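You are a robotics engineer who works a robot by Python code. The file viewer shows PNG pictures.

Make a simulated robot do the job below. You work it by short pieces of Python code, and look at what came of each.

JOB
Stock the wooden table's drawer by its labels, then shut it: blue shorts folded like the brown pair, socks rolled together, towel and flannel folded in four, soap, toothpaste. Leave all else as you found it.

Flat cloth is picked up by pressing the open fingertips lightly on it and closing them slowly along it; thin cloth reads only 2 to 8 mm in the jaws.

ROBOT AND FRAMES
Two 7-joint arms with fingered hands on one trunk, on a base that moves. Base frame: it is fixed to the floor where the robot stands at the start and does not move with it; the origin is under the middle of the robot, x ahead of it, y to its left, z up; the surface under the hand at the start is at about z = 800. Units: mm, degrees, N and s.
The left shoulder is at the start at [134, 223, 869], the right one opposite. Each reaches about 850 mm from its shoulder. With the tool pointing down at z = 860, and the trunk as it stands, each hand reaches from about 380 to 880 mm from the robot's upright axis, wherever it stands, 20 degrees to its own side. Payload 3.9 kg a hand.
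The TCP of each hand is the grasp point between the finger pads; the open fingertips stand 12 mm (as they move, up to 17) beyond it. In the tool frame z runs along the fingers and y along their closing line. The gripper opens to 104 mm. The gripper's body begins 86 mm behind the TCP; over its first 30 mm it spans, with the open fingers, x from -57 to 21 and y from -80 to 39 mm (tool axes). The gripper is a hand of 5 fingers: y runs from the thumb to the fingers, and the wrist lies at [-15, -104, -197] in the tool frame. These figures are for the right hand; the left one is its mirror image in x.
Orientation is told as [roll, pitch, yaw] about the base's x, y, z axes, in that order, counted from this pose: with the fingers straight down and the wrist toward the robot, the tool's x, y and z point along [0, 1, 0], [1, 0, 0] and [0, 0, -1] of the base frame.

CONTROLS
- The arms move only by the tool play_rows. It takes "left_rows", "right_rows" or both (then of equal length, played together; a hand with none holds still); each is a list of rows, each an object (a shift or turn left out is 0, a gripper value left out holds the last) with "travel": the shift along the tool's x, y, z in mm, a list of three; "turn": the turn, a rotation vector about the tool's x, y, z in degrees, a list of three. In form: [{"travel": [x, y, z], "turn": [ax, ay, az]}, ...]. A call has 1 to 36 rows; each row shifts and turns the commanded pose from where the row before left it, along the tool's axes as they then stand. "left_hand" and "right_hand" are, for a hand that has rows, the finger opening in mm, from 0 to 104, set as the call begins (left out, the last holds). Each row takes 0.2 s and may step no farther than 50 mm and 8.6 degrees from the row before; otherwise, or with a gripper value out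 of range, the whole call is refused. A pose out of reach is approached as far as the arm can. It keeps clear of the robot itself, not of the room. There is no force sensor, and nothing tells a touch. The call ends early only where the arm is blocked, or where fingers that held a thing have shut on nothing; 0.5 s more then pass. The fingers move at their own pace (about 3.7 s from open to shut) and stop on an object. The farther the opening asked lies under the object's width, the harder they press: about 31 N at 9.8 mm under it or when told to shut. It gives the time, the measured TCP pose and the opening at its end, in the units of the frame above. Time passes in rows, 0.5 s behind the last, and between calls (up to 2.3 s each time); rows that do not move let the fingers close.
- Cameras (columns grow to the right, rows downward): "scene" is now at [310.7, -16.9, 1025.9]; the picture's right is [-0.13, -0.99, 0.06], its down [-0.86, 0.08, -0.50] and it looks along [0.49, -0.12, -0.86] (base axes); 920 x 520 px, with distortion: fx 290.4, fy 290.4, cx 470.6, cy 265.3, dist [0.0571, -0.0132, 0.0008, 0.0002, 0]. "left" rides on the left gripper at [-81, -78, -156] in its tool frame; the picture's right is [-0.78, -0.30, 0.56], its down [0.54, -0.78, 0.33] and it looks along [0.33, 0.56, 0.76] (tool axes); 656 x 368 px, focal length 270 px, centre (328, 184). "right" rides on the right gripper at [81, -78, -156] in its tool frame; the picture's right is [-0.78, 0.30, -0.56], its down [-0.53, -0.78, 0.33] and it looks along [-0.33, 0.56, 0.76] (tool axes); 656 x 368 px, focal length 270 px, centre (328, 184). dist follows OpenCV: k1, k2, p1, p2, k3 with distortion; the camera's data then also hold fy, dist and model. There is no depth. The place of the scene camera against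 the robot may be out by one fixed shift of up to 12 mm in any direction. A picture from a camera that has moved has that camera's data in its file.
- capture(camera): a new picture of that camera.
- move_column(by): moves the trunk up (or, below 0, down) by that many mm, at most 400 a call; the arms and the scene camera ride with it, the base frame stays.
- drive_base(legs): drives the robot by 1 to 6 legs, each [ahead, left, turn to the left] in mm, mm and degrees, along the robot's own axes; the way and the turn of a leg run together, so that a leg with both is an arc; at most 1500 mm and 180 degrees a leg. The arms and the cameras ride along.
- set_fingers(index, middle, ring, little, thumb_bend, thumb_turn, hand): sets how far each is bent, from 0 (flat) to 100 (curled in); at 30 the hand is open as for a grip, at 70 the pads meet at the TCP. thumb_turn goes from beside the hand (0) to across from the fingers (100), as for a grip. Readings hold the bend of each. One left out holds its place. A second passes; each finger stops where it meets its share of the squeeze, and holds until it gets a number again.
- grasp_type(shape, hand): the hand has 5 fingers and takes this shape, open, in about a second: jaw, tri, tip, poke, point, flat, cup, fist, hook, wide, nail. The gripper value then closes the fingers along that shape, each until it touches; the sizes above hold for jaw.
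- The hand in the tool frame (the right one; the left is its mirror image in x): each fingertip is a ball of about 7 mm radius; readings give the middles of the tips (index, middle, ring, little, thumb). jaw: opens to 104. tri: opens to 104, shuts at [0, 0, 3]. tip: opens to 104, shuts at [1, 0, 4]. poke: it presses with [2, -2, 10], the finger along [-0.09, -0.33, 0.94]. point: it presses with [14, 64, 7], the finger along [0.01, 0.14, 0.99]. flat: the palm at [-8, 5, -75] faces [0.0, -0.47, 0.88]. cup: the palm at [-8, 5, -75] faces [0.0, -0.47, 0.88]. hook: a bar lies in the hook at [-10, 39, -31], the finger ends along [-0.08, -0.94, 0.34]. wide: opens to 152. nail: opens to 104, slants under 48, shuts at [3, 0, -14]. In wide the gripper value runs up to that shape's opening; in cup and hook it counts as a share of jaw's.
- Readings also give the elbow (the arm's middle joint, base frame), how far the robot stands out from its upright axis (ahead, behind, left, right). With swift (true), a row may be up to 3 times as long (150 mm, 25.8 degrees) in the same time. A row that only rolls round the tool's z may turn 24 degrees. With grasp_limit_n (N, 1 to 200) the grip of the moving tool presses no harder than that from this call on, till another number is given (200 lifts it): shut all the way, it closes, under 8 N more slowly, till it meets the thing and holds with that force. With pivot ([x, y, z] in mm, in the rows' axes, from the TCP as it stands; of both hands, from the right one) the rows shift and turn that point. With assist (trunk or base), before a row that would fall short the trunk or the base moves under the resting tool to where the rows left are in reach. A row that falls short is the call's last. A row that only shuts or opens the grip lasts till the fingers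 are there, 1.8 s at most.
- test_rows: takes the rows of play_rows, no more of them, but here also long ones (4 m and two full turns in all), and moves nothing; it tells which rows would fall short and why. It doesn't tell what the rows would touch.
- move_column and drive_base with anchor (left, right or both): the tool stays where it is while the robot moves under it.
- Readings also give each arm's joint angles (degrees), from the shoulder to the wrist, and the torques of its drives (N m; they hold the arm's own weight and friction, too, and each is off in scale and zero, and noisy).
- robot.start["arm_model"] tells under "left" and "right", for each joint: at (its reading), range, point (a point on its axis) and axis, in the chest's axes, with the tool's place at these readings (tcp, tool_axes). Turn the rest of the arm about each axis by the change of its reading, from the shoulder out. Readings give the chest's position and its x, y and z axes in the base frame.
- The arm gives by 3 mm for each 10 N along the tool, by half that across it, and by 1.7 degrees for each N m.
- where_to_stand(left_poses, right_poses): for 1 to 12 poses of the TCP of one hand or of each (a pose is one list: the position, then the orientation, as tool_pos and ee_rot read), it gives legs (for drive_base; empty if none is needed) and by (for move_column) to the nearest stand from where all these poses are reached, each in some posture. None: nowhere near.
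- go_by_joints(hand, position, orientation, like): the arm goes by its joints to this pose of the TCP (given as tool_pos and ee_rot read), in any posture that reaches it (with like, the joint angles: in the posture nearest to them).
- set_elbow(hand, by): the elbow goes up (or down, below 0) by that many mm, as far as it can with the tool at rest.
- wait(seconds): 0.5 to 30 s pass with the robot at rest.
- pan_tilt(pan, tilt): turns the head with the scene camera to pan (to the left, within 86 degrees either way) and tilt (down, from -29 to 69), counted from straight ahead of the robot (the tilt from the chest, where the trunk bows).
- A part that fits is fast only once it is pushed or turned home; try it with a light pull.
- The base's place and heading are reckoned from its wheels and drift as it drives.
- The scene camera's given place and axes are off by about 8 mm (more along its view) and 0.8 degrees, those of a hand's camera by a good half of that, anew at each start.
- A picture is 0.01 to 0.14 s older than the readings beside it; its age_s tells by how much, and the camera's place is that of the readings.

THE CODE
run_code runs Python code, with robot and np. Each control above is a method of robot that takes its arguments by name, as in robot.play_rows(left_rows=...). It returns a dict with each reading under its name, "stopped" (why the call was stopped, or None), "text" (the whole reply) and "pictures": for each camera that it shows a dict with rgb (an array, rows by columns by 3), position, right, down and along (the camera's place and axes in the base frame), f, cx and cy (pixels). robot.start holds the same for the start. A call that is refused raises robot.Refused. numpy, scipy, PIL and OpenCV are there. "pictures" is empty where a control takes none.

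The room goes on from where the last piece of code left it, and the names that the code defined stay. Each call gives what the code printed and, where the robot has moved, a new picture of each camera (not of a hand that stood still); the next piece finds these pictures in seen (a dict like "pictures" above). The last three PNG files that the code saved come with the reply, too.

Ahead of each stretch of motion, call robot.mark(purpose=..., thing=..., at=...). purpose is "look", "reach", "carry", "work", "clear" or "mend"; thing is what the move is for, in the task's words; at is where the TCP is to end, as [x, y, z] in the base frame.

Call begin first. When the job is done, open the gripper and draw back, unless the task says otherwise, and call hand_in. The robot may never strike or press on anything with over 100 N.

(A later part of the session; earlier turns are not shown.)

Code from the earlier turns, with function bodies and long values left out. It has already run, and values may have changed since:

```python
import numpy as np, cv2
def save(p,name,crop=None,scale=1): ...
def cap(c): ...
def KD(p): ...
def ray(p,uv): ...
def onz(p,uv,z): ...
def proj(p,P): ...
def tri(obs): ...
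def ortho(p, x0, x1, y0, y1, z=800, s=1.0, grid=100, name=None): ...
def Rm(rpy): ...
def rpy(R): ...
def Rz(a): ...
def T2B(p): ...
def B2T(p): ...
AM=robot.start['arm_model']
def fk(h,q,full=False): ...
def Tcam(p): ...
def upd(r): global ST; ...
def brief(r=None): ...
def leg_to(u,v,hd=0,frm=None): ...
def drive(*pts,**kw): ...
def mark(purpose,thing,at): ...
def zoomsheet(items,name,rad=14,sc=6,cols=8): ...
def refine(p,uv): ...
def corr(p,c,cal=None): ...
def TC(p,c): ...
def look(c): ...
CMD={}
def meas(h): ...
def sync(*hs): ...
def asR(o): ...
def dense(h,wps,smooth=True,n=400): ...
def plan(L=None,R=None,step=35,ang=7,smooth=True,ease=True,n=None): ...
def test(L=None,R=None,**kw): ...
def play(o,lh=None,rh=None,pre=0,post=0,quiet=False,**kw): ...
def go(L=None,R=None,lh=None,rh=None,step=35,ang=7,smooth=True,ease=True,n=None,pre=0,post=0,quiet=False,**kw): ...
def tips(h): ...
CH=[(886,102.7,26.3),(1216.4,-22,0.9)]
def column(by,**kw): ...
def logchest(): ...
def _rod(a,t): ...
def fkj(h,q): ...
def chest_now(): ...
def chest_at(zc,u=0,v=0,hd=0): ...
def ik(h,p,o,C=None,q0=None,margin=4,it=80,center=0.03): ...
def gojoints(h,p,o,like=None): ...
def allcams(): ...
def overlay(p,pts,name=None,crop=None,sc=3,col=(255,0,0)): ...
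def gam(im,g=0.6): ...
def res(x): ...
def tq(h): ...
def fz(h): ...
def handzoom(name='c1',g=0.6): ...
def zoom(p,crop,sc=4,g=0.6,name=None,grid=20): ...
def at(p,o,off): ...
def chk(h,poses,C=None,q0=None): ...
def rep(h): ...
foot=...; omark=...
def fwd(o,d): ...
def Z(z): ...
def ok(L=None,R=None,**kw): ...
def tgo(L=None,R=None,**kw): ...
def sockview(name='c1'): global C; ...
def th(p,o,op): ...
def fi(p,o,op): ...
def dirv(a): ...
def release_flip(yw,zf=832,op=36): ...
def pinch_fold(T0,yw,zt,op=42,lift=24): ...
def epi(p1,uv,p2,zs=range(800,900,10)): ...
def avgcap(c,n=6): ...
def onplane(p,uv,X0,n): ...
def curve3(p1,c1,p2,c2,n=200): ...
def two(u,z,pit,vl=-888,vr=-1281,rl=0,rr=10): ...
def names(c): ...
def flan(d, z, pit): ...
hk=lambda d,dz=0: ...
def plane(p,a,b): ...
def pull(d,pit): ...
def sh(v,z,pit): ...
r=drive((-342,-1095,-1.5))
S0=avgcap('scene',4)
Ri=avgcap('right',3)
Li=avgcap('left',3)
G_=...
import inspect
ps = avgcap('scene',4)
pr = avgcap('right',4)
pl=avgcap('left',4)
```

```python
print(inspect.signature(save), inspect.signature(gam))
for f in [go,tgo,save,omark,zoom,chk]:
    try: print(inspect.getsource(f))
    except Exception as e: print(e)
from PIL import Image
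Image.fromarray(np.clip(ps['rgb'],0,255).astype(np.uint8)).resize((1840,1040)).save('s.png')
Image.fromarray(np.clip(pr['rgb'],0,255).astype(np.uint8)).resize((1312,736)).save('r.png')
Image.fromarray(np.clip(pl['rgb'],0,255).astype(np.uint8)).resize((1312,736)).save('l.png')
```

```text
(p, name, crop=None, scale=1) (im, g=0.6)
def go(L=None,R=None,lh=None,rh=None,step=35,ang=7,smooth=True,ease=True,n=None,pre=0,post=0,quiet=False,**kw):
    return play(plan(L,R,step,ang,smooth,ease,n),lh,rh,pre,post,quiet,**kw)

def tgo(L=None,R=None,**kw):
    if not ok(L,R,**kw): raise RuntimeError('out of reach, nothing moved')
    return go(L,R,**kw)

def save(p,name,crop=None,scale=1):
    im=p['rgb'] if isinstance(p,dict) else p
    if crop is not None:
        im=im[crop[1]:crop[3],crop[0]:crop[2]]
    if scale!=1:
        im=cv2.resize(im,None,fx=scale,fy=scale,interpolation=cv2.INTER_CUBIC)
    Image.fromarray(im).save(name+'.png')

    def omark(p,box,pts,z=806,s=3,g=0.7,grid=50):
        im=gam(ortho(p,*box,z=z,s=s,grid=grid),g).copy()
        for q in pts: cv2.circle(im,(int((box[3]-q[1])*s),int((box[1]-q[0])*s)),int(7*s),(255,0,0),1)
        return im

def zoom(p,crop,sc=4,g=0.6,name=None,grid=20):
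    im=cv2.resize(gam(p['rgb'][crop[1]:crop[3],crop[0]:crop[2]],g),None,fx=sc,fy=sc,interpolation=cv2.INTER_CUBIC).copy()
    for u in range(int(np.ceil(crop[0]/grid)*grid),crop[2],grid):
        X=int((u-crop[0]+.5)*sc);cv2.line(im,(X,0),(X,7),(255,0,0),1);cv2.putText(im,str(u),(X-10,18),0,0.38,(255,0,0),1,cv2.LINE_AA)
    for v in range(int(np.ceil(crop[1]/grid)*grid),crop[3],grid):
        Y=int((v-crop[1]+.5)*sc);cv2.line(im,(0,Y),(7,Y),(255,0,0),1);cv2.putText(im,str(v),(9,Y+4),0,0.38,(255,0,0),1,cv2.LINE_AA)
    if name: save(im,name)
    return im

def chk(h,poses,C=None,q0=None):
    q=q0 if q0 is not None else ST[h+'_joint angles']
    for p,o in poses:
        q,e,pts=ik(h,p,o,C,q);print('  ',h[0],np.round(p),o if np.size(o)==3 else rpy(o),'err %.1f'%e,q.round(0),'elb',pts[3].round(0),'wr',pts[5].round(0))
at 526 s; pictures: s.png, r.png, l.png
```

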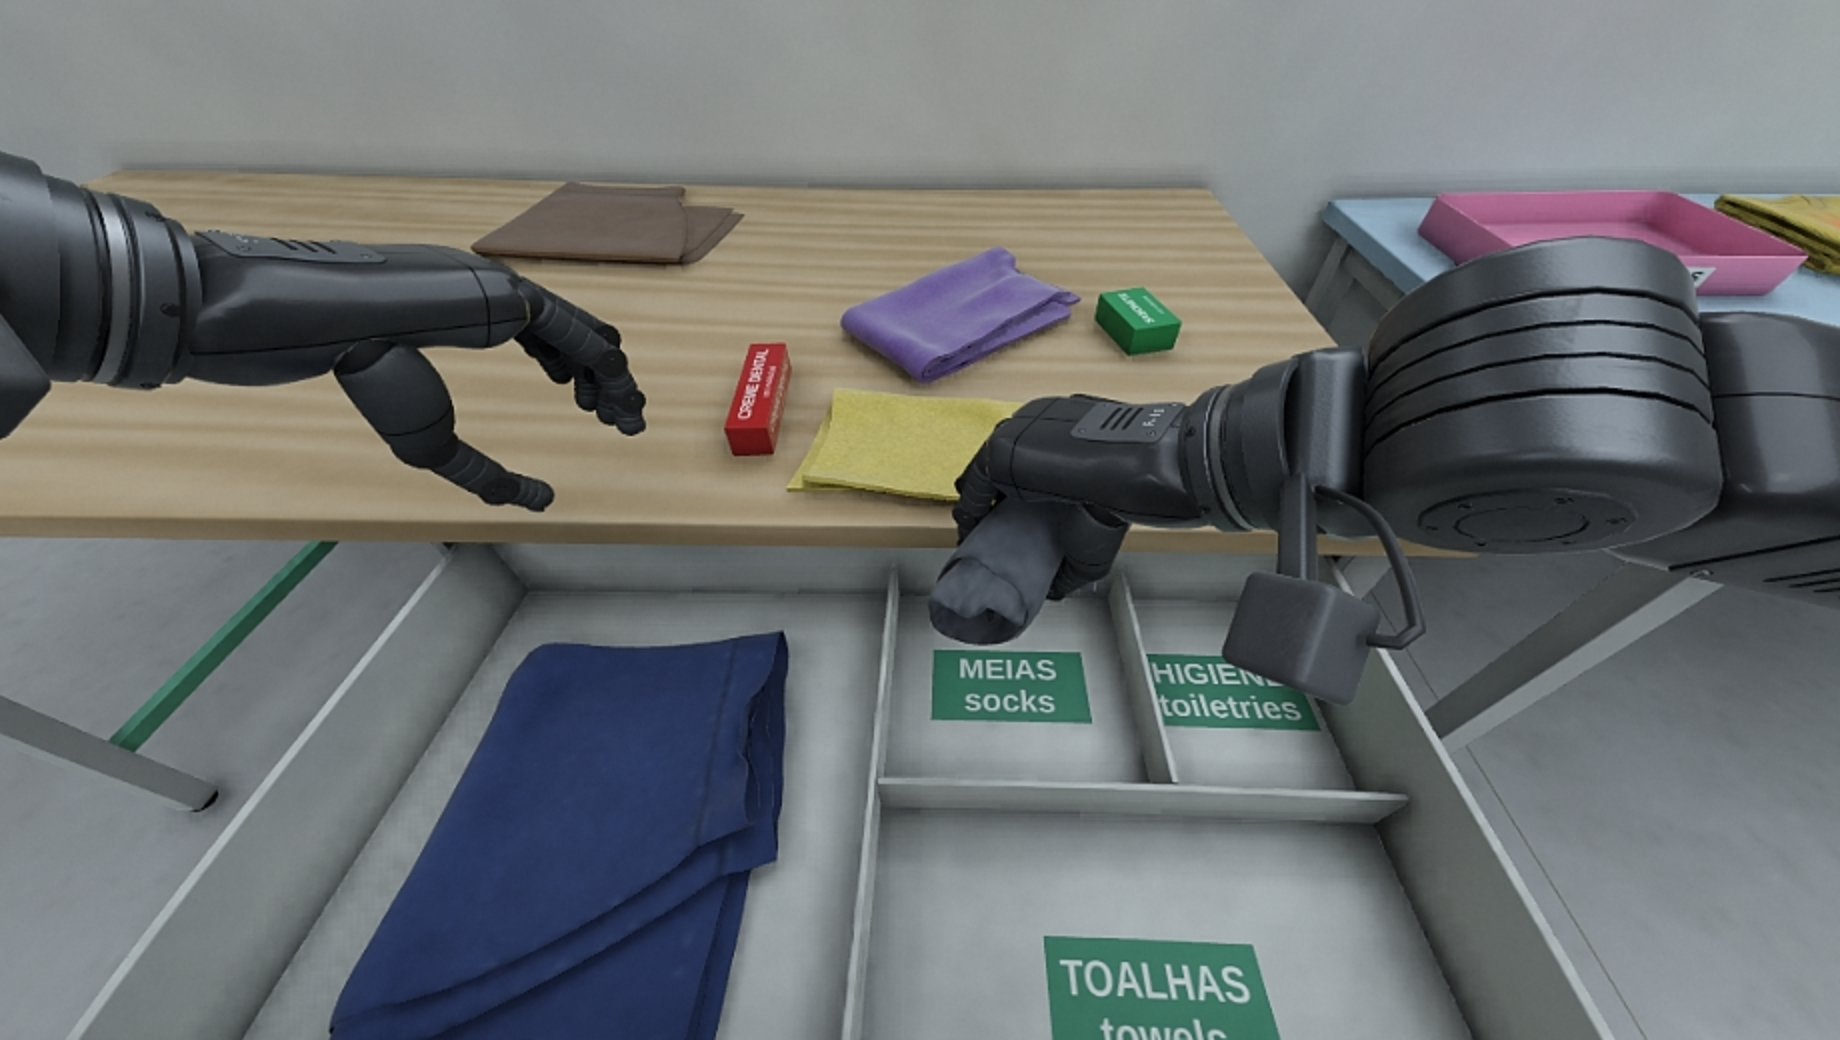

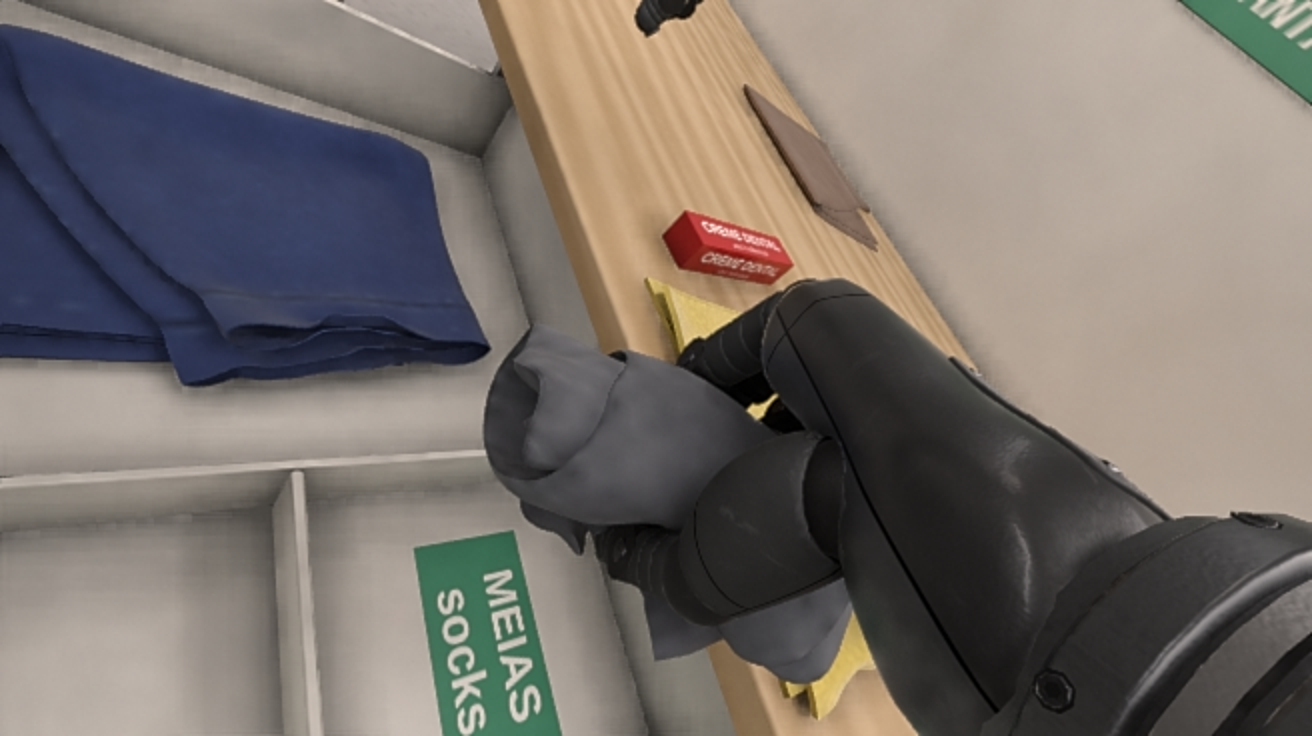

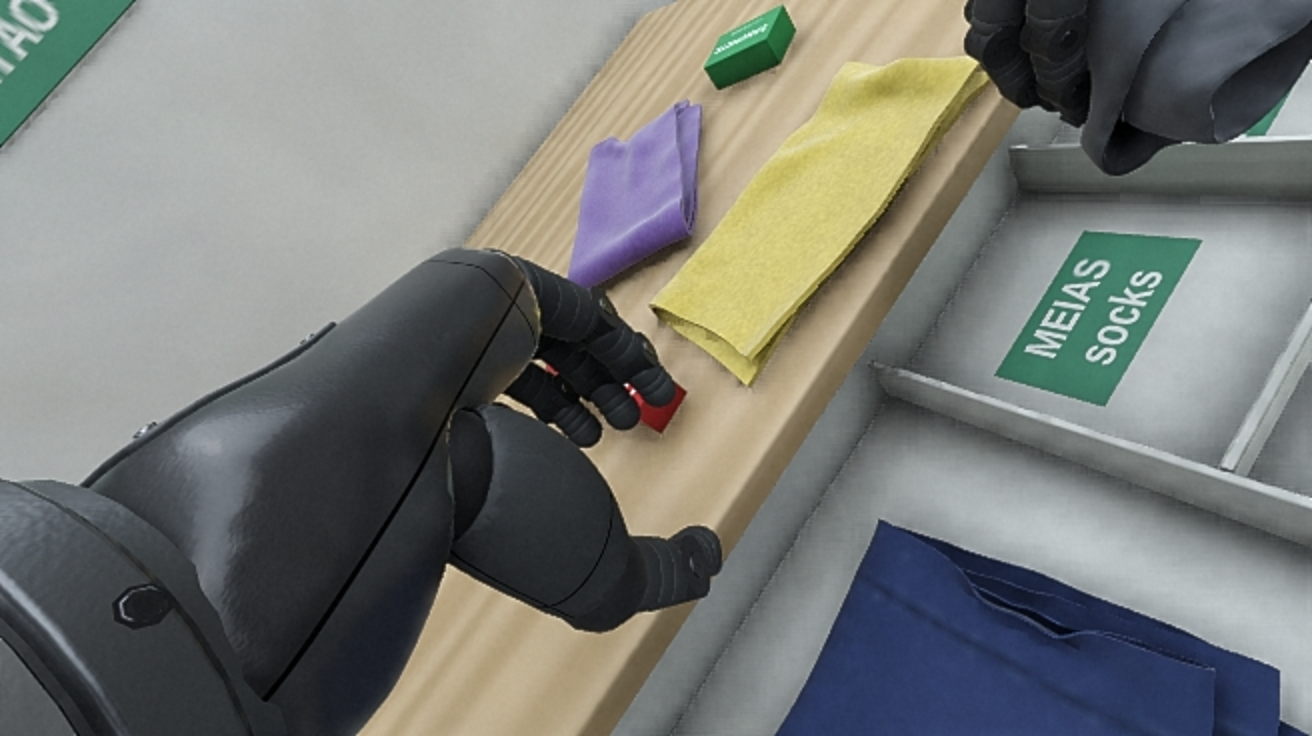

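```python
print(tri([(ps,(493,300)),(pr,(272,202))]))
print(tri([(ps,(493,300)),(pr,(272,202)),(pl,(635,48))]))
print(tips('right'))
p,R=CMD['right']
print(R.round(2))
# divider corners
for nm,uv in [('divL back',(447,285)),('div junction',(440,391)),('divR back',(560,288)),('divR front',(586,391)),('right',(704,398))]:
    print(nm,onz(ps,uv,700).round(0))
print('left cam'); 
for nm,uv in [('divL back',(436,183)),('div junction',(613,235)),('divR back',(505,75))]:
    print(nm,onz(pl,uv,700).round(0))
print(onz(pr,(149,236),700))
# far end of roll seen in right cam
for d in (-40,-60,-80,-100):
    print(d, proj(pr,p+R@np.array([d,0,-15])), proj(pr,p+R@np.array([-d,0,-15])))
```

```text
(array([   81.9, -1127.1,   897.9]), [2.3, 2.3])
(array([   83.7, -1122.4,   883.9]), [10.8, 4.7, 14.8])
[[  135.6 -1128.5   868.5]
 [  149.5 -1139.2   868.6]
 [  158.6 -1152.6   870.2]
 [  169.6 -1163.3   883.7]
 [  119.  -1158.1   860.5]]
[[-0.8  0.6  0.2]
 [ 0.6  0.8  0.2]
 [ 0.   0.3 -1. ]]
divL back [  265. -1062.   700.]
div junction [   65. -1058.   700.]
divR back [  252. -1281.   700.]
divR front [   60. -1273.   700.]
right [   50. -1437.   700.]
left cam
divL back [  262. -1059.   700.]
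div junction [   61. -1055.   700.]
divR back [  254. -1279.   700.]
[   66.2 -1058.3   700. ]
-40 [[373.8 255.6]] [[284.3 201.7]]
-60 [[392.5 266.9]] [[257.3 185.4]]
-80 [[410.  277.4]] [[227.9 167.7]]
-100 [[426.4 287.2]] [[195.9 148.4]]
at 526 s; pictures: none, as the robot has not moved
```

```python
mark('carry','socks',(146,-1152,671))
o=[0,-15,52.5]
r=tgo(R=[((138,-1148,780),o),((146,-1152,700),o),((146,-1152,671),o)],step=30,post=1)
rep('right'); print(tips('right'))
```

```text
right err [-0.6 -1.3  0.9]
t=528.4 stopped=None base(T)=[ -346.2 -1098.5] hd=-1.2 chest=[ -287.4 -1097.9   973.5] trunk=[-101.0, 290.0] out=[570.0, 450.0, 570.0, 520.0]
 left p=[ 166.1 -905.5  930.6] o=[  0.1 -13.7 -35.1] open=44.8 elbow=[ -59.4 -615.4  893. ] q=[ 81.  55. -27. 124.  78. -86.  22.]
 right p=[  145.4 -1153.3   671.9] o=[ -0.  -15.1  52.5] open=16.0 elbow=[  -48.3 -1562.    880. ] q=[ 86.  49. -90. 121.  43. -36.  34.]
right cmd [  146. -1152.   671.] err [-0.6 -1.3  0.9] open 16.0 tq [14.2  1.2  5.9  1.7]
[[  148.1 -1140.    671.1]
 [  161.9 -1150.7   671.2]
 [  171.1 -1164.1   672.8]
 [  133.4 -1170.2   662.9]]
[[  148.1 -1140.    671.1]
 [  161.9 -1150.7   671.2]
 [  171.1 -1164.1   672.8]
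 [  182.  -1174.8   686.3]
 [  133.4 -1170.2   662.9]]
at 529 s; pictures: scene, right
```

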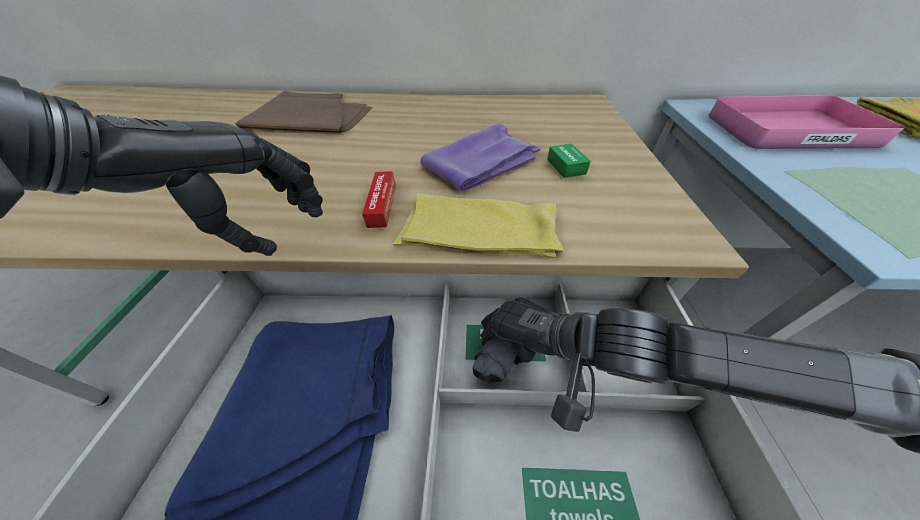

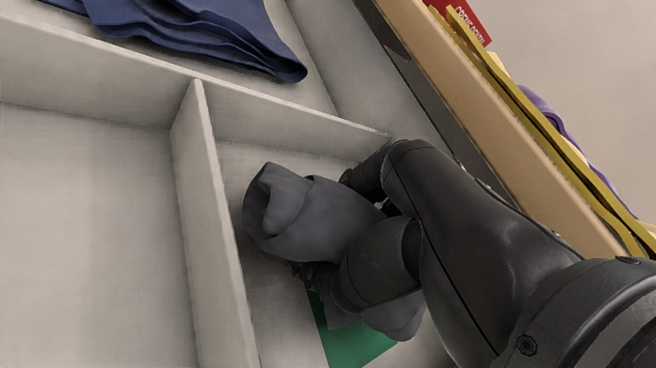

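```python
mark('clear','socks',(146,-1152,669))
r=tgo(R=[((146,-1152,668),o)],rh=84,n=4,post=6)
rep('right'); print(tips('right'))
pr=avgcap('right',4); zoom(pr,(180,100,480,368),4,0.6,'r')
```

```text
right err [-0.4 -0.5  8.1]
t=532.0 stopped=None base(T)=[ -346.2 -1098.5] hd=-1.2 chest=[ -288.8 -1097.6   973.7] trunk=[-101.0, 290.0] out=[570.0, 450.0, 570.0, 520.0]
 left p=[ 165.9 -905.2  930.3] o=[  0.1 -13.7 -35.1] open=44.8 elbow=[ -59.4 -615.4  893. ] q=[ 81.  55. -27. 123.  78. -86.  22.]
 right p=[  145.6 -1152.5   676.1] o=[  0.  -13.7  52.5] open=81.0 elbow=[  -41.5 -1559.5   888. ] q=[ 89.  49. -92. 121.  45. -37.  34.]
right cmd [  146. -1152.   668.] err [-0.4 -0.5  8.1] open 81.0 tq [ 8.2  2.9  1.8 -0.3]
[[  170.1 -1110.2   684.1]
 [  183.7 -1121.2   683.6]
 [  197.4 -1130.2   688. ]
 [  116.9 -1190.2   662.6]]
[[  170.1 -1110.2   684.1]
 [  183.7 -1121.2   683.6]
 [  197.4 -1130.2   688. ]
 [  207.1 -1142.8   702.5]
 [  116.9 -1190.2   662.6]]
at 532 s; pictures: scene, right, r.png
```

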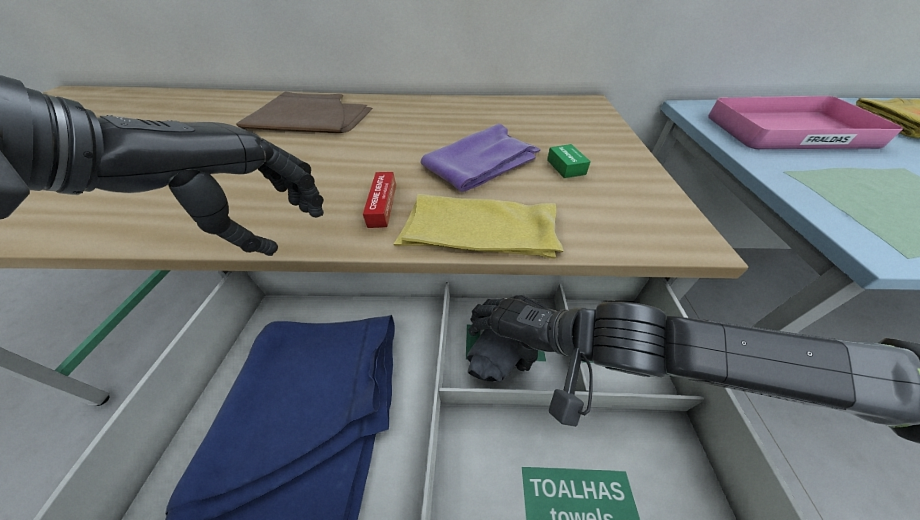

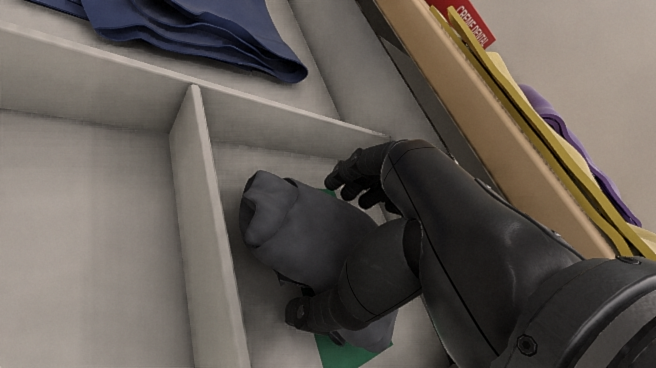

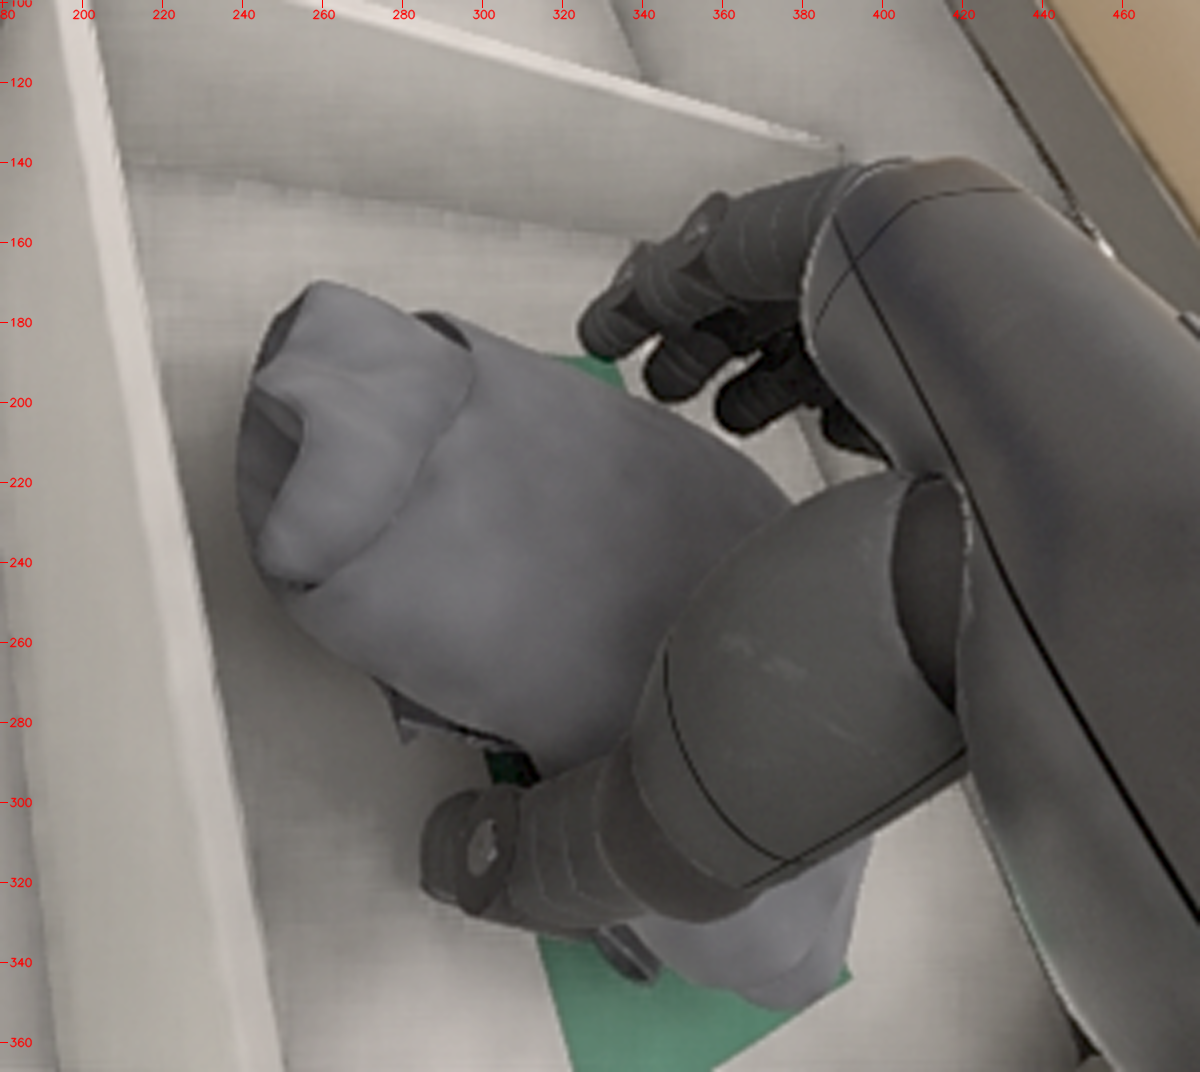

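```python
mark('clear','socks',(110,-1260,900))
r=tgo(R=[((142,-1153,700),o),((128,-1158,790),o),((122,-1190,870),[0,-15,48]),((115,-1270,900),[0,-15,40])],step=35)
rep('right')
ps=avgcap('scene',4); zoom(ps,(420,270,640,420),5,0.6,'s')
```

```text
right err [-0.9 -0.7 -0.6]
t=535.1 stopped=None base(T)=[ -346.2 -1098.5] hd=-1.2 chest=[ -287.6 -1098.2   974. ] trunk=[-101.0, 290.0] out=[570.0, 450.0, 570.0, 600.0]
 left p=[ 166.4 -905.8  930.4] o=[  0.1 -13.7 -35.1] open=44.8 elbow=[ -59.4 -615.4  894. ] q=[ 81.  55. -27. 123.  78. -86.  22.]
 right p=[  114.1 -1270.7   899.4] o=[  0.3 -14.9  39.9] open=86.1 elbow=[ -146.4 -1630.7   986. ] q=[116.  72. -76. 133.  86. -56.  27.]
right cmd [  115. -1270.   900.] err [-0.9 -0.7 -0.6] open 86.1 tq [12.4 -2.5  6.7 -0.9]
[[  147.1 -1234.8   908.5]
 [  158.  -1248.6   907.8]
 [  169.3 -1260.4   912.2]
 [   78.  -1301.1   883.3]]
at 535 s; pictures: scene, right, s.png
```

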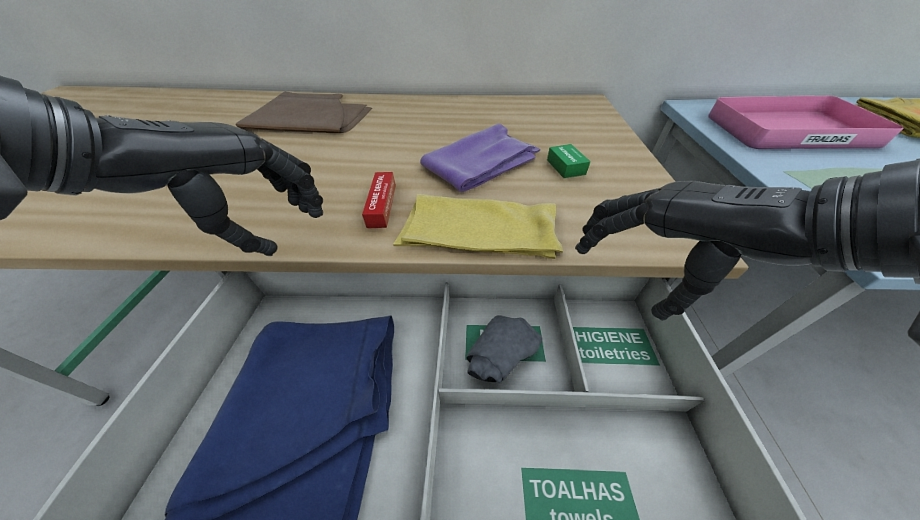

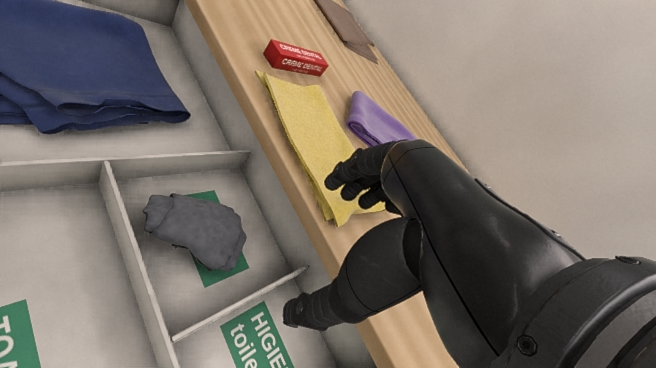

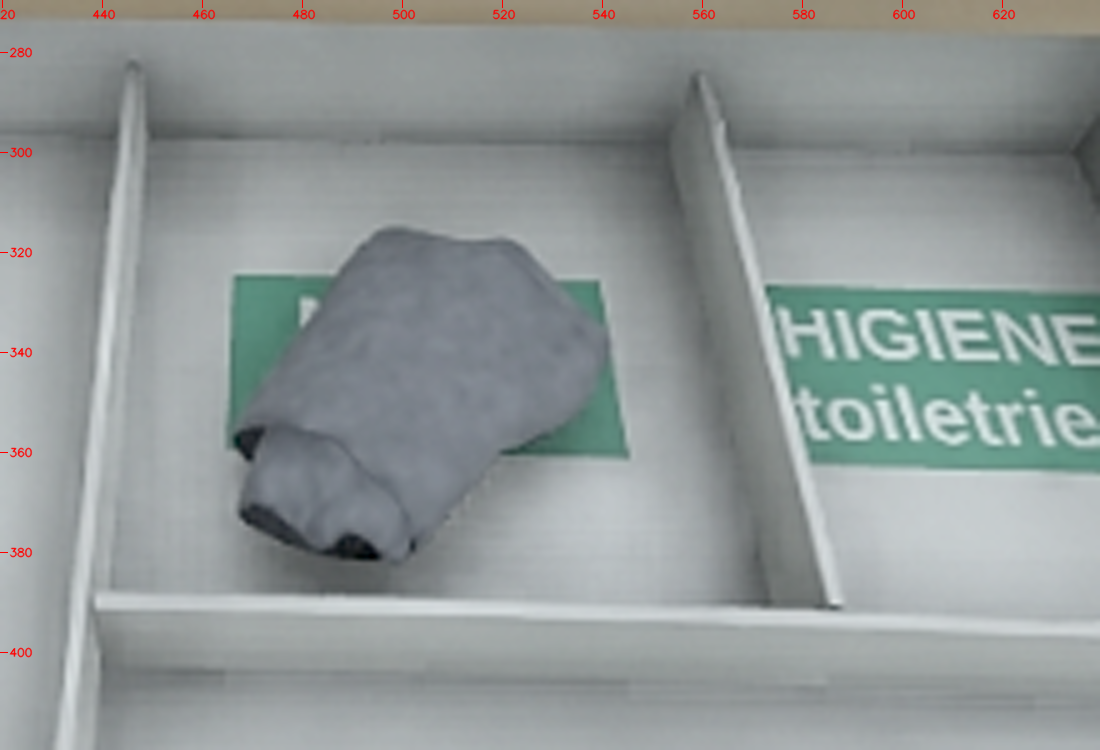

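```python
pl=avgcap('left',6); pr=avgcap('right',6); ps=avgcap('scene',8)
save(omark(ps,(200,760,-1420,-860),[],z=808,s=2),'s')
save(omark(pl,(200,760,-1420,-860),[],z=808,s=2),'l')
zoom(ps,(400,110,600,270),6,0.6,'z',grid=10)
chk('left',[((495,-1043,808),[0,-15,-45]),((495,-1043,808),[0,-25,-45]),((495,-1043,808),[0,-35,-45])])
```

```text
   l [  495 -1043   808] [0, -15, -45] err 10.5 [105.  -1. -36.   7.  73. -52. -49.] elb [  80. -902.  965.] wr [ 382. -926.  967.]
   l [  495 -1043   808] [0, -25, -45] err 0.0 [ 97.   3. -31.  19.  76. -50. -51.] elb [  79. -874.  924.] wr [ 380. -907.  943.]
   l [  495 -1043   808] [0, -35, -45] err 0.0 [ 88.   7. -26.  34.  78. -45. -53.] elb [  67. -851.  871.] wr [ 365. -892.  910.]
at 535 s; pictures: s.png, l.png, z.png
```

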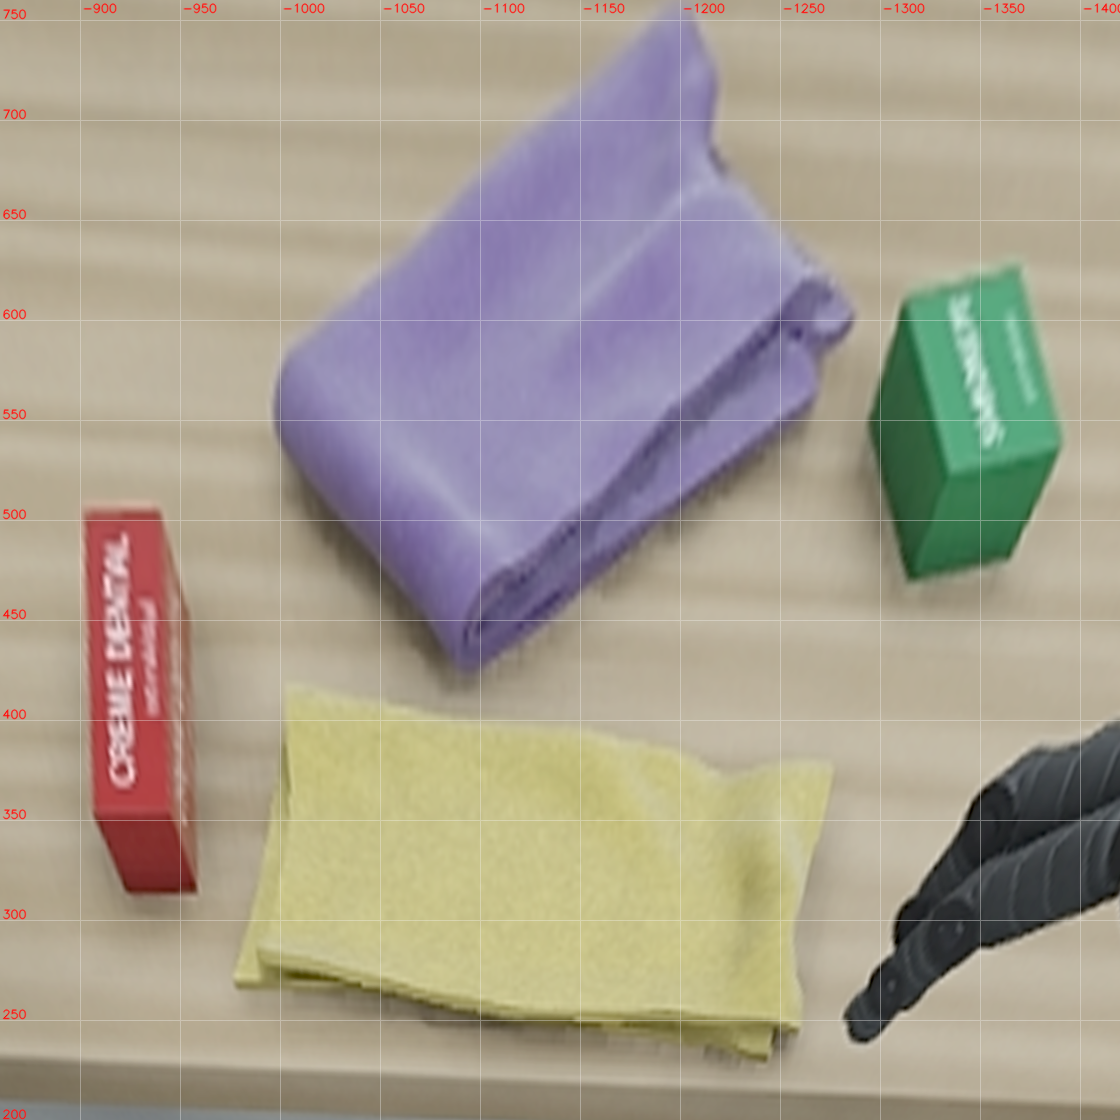

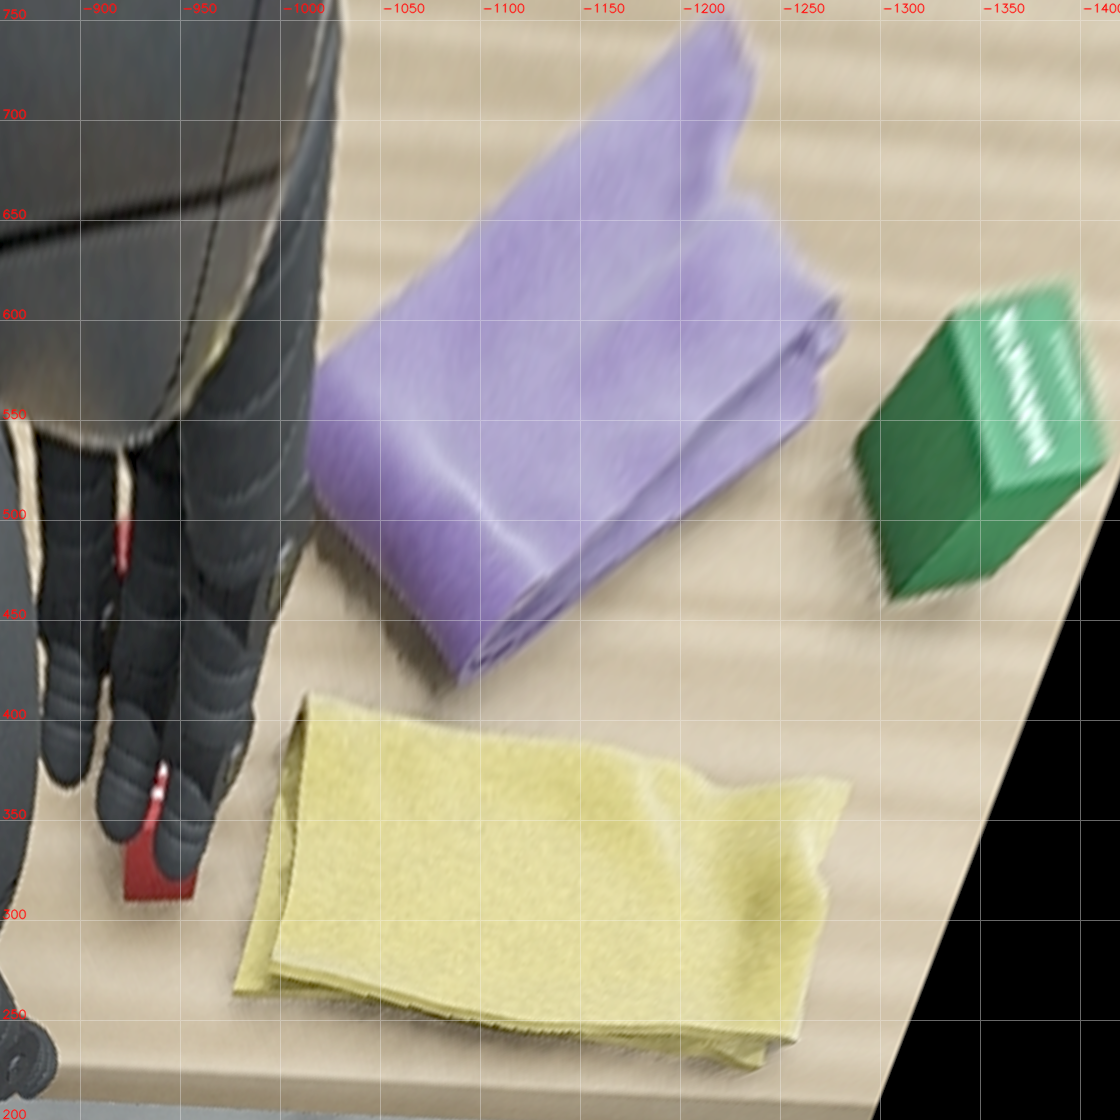

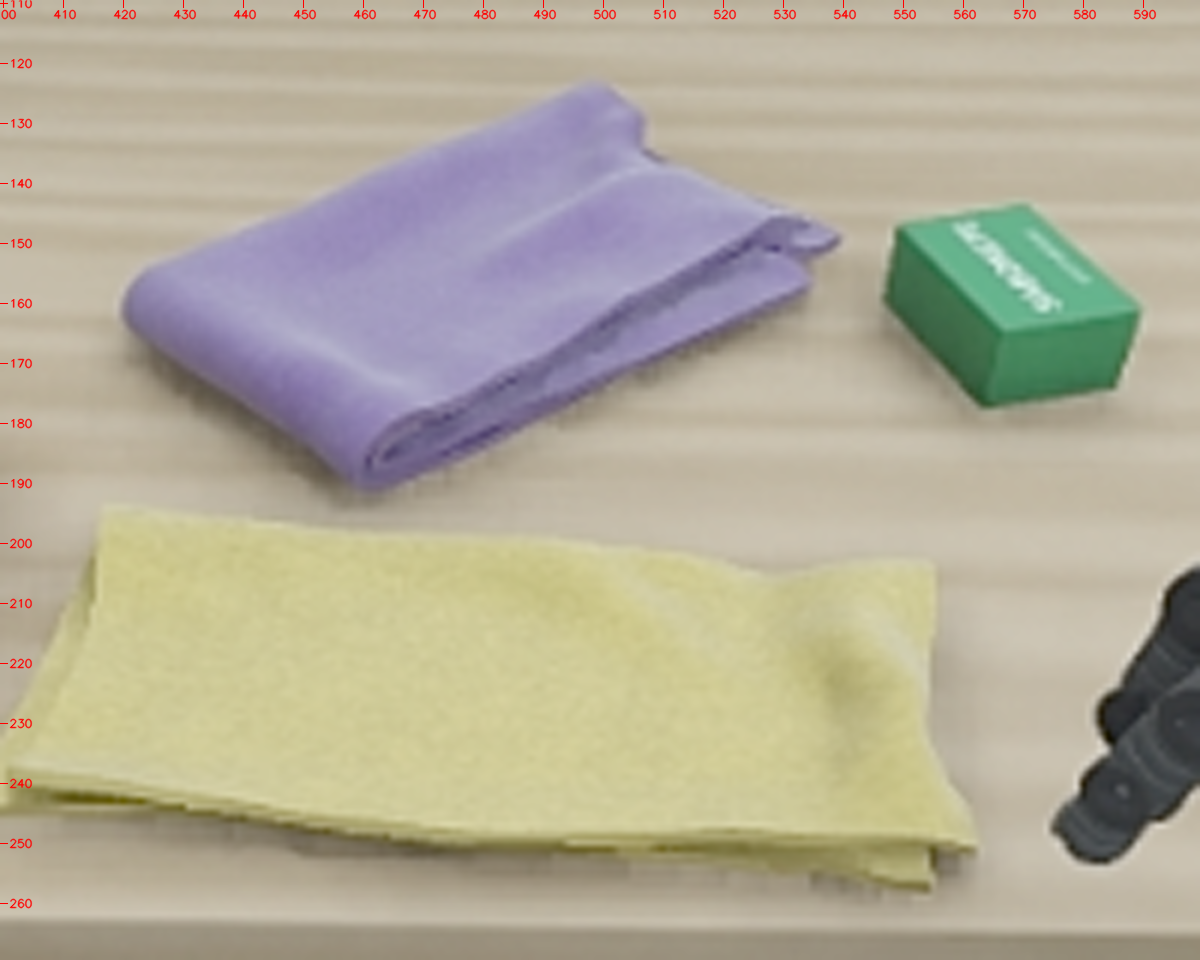

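```python
F=np.array([478,-1037,0.]); d=np.array([np.cos(np.radians(-50)),np.sin(np.radians(-50)),0])
print(sorted(CH)[:3], sorted(CH)[-3:])
def P3(s,z): return F+s*d+np.array([0,0,z])
poses=[(P3(10,860),[7,-20,-50]),(P3(20,818),[7,-16,-50]),(P3(28,814),[7,-22,-50]),(P3(28,900),[7,-30,-50]),((480,-1080,1000),[7,-42,-50]),((450,-1110,1090),[7,-45,-55]),
 ((250,-1200,1100),[0,-45,-65]),((50,-1320,1060),[0,-35,-80]),((-50,-1385,960),[0,-25,-92]),((-50,-1300,830),[0,-20,-92]),((-48,-1200,730),[0,-17,-92]),((-46,-1135,675),[0,-15,-92])]
chk('left',poses)
print(AM['left'] if isinstance(AM,dict) and 'left' in AM else AM)
```

```text
[(886, 102.7, 26.3), (np.float64(966.9999999999999), np.float64(57.464947303336864), 17.830373348607967), (np.float64(973.4), np.float64(56.7375847843002), 17.21151315147639)] [(np.float64(1098.8), np.float64(3.4184508530027182), 6.592089493560075), (np.float64(1115.3), np.float64(2.298571580373653), 5.36499185115486), (1216.4, -22, 0.9)]
   l [  484. -1045.   860.] [7, -20, -50] err 0.2 [101.   5. -40.  28.  72. -55. -43.] elb [  80. -864.  945.] wr [ 370. -924. 1010.]
   l [  491. -1052.   818.] [7, -16, -50] err 2.4 [105.  -2. -38.   8.  73. -52. -54.] elb [  79. -907.  969.] wr [ 381. -940.  978.]
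   l [  496. -1058.   814.] [7, -22, -50] err 0.7 [ 99.   1. -36.  19.  74. -49. -52.] elb [  80. -886.  934.] wr [ 378. -934.  958.]
   l [  496. -1058.   900.] [7, -30, -50] err 0.1 [100.   5. -35.  30.  74. -50. -45.] elb [  80. -862.  940.] wr [ 367. -919. 1019.]
   l [  480 -1080  1000] [7, -42, -50] err 0.0 [100.   8. -33.  44.  74. -47. -35.] elb [  79. -846.  941.] wr [ 338. -925. 1077.]
   l [  450 -1110  1090] [7, -45, -55] err 0.1 [109.   5. -31.  42.  77. -51. -34.] elb [  80. -861.  989.] wr [ 320. -940. 1156.]
   l [  250 -1200  1100] [0, -45, -65] err 0.0 [100.  12. -38.  87.  75. -57.   1.] elb [  76. -823.  940.] wr [  173. -1000.  1166.]
   l [   50 -1320  1060] [0, -35, -80] err 0.0 [110.   4. -55. 104.  73. -57.  26.] elb [  80. -877.  990.] wr [   30. -1122.  1162.]
   l [  -50 -1385   960] [0, -25, -92] err 0.0 [113.  -7. -70. 104.  74. -50.  28.] elb [  73. -938. 1000.] wr [  -29. -1208.  1095.]
   l [  -50 -1300   830] [0, -20, -92] err 0.0 [ 98.   7. -79. 122.  62. -51.  29.] elb [  77. -859.  913.] wr [  -29. -1135.   980.]
   l [  -48 -1200   730] [0, -17, -92] err 0.0 [ 81.  27. -83. 133.  56. -49.  16.] elb [  28. -750.  834.] wr [  -28. -1043.   888.]
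   l [  -46 -1135   675] [0, -15, -92] err 0.0 [ 70.  40. -82. 136.  59. -46.   0.] elb [ -31. -682.  807.] wr [ -26. -984.  838.]
{'at': [158.68, 16.73, -76.17, 89.48, 95.12, -105.51, 73.89], 'range': [[-66.0, 170.0], [-23.0, 147.0], [-147.0, 147.0], [2.0, 144.0], [-164.0, 164.0], [-115.0, 115.0], [-172.0, 172.0]], 'point': [[37.5, 154.8, -0.4], [37.6, 224.3, -0.5], [71.6, 252.7, 87.3], [148.5, 300.3, 299.0], [143.8, 216.6, 351.2], [119.3, 26.0, 424.5], [168.5, 26.1, 399.9]], 'axis': [[-0.0006, -1.0, 0.0013], [-0.9326, 0.001, 0.361], [-0.3459, -0.2888, -0.8927], [0.9302, -0.2298, -0.2861], [0.1194, 0.9267, -0.3562], [-0.4286, -0.2755, -0.8605], [-0.8949, -0.0017, 0.4463]], 'slides': [False, False, False, False, False, False, False], 'tcp': [300.8, 11.5, 294.5], 'tool_axes': [[-0.0006, 1.0, 0.0026], [0.895, -0.0006, 0.4461], [0.4461, 0.0026, -0.895]]}
at 535 s; pictures: none, as the robot has not moved
```

```python
poses=[(P3(15,860),[13,-14,-50]),(P3(21,813),[14,-11,-50]),(P3(26,812),[12,-18,-50])]
chk('left',poses)
chk('right',[((170,-1400,920),[0,-15,30]),((200,-1510,930),[0,-14,20])])
```

```text
l [  488. -1048.   860.] [13, -14, -50] err 0.3 [104.   2. -45.  25.  67. -55. -40.] elb [  81. -882.  961.] wr [ 369. -954. 1024.]
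   l [  491. -1053.   813.] [14, -11, -50] err 1.1 [103.  -1. -46.  17.  66. -52. -44.] elb [  80. -904.  955.] wr [ 375. -967.  984.]
   l [  495. -1057.   812.] [12, -18, -50] err 0.3 [ 98.   3. -43.  26.  69. -49. -43.] elb [  79. -880.  927.] wr [ 371. -951.  966.]
   r [  170 -1400   920] [0, -15, 30] err 0.0 [107.  80. -66. 116.  95. -59.   8.] elb [ -190. -1642.   971.] wr [   46. -1489.  1083.]
   r [  200 -1510   930] [0, -14, 20] err 0.0 [102.  82. -60. 101.  96. -64.  -1.] elb [ -201. -1644.   968.] wr [   65. -1575.  1096.]
at 535 s; pictures: none, as the robot has not moved
```

```python
mark('reach','towel',tuple(P3(17,865)))
r=tgo(L=[((340,-965,915),[6,-15,-43]),(P3(17,865),[13,-14,-50])],R=[((160,-1400,920),[0,-15,30]),((200,-1510,930),[0,-14,20])],lh=60,step=40)
pl=avgcap('left',5); ps=avgcap('scene',5)
print(tips('left'))
save(omark(pl,(380,700,-1280,-920),foot('left') if False else [t for t in tips('left')],z=812,s=3),'l')
zoom(pl,(220,100,480,330),4,0.6,'z')
```

```text
left err [-0.8 -0.7 -0.1]
right err [-1.  -0.5 -0.6]
t=538.9 stopped=None base(T)=[ -346.2 -1098.5] hd=-1.2 chest=[ -286.5 -1099.9   973.9] trunk=[-101.0, 290.0] out=[890.0, 440.0, 300.0, 610.0]
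 left p=[  488.1 -1050.7   864.9] o=[ 13.1 -14.  -50. ] open=58.9 elbow=[  81.8 -880.4  960. ] q=[104.   3. -43.  27.  64. -57. -38.]
 right p=[  199.  -1510.5   929.4] o=[  0.1 -14.1  19.9] open=86.1 elbow=[ -206.7 -1645.9   974. ] q=[112.  83. -70. 102.  97. -63.  -1.]
[[  508.7 -1082.5   868.9]
 [  520.5 -1071.    871.9]
 [  530.  -1060.6   879.6]
 [  539.8 -1051.9   894.9]
 [  465.  -1022.5   853.1]]
at 539 s; pictures: scene, right, left, l.png, z.png
```

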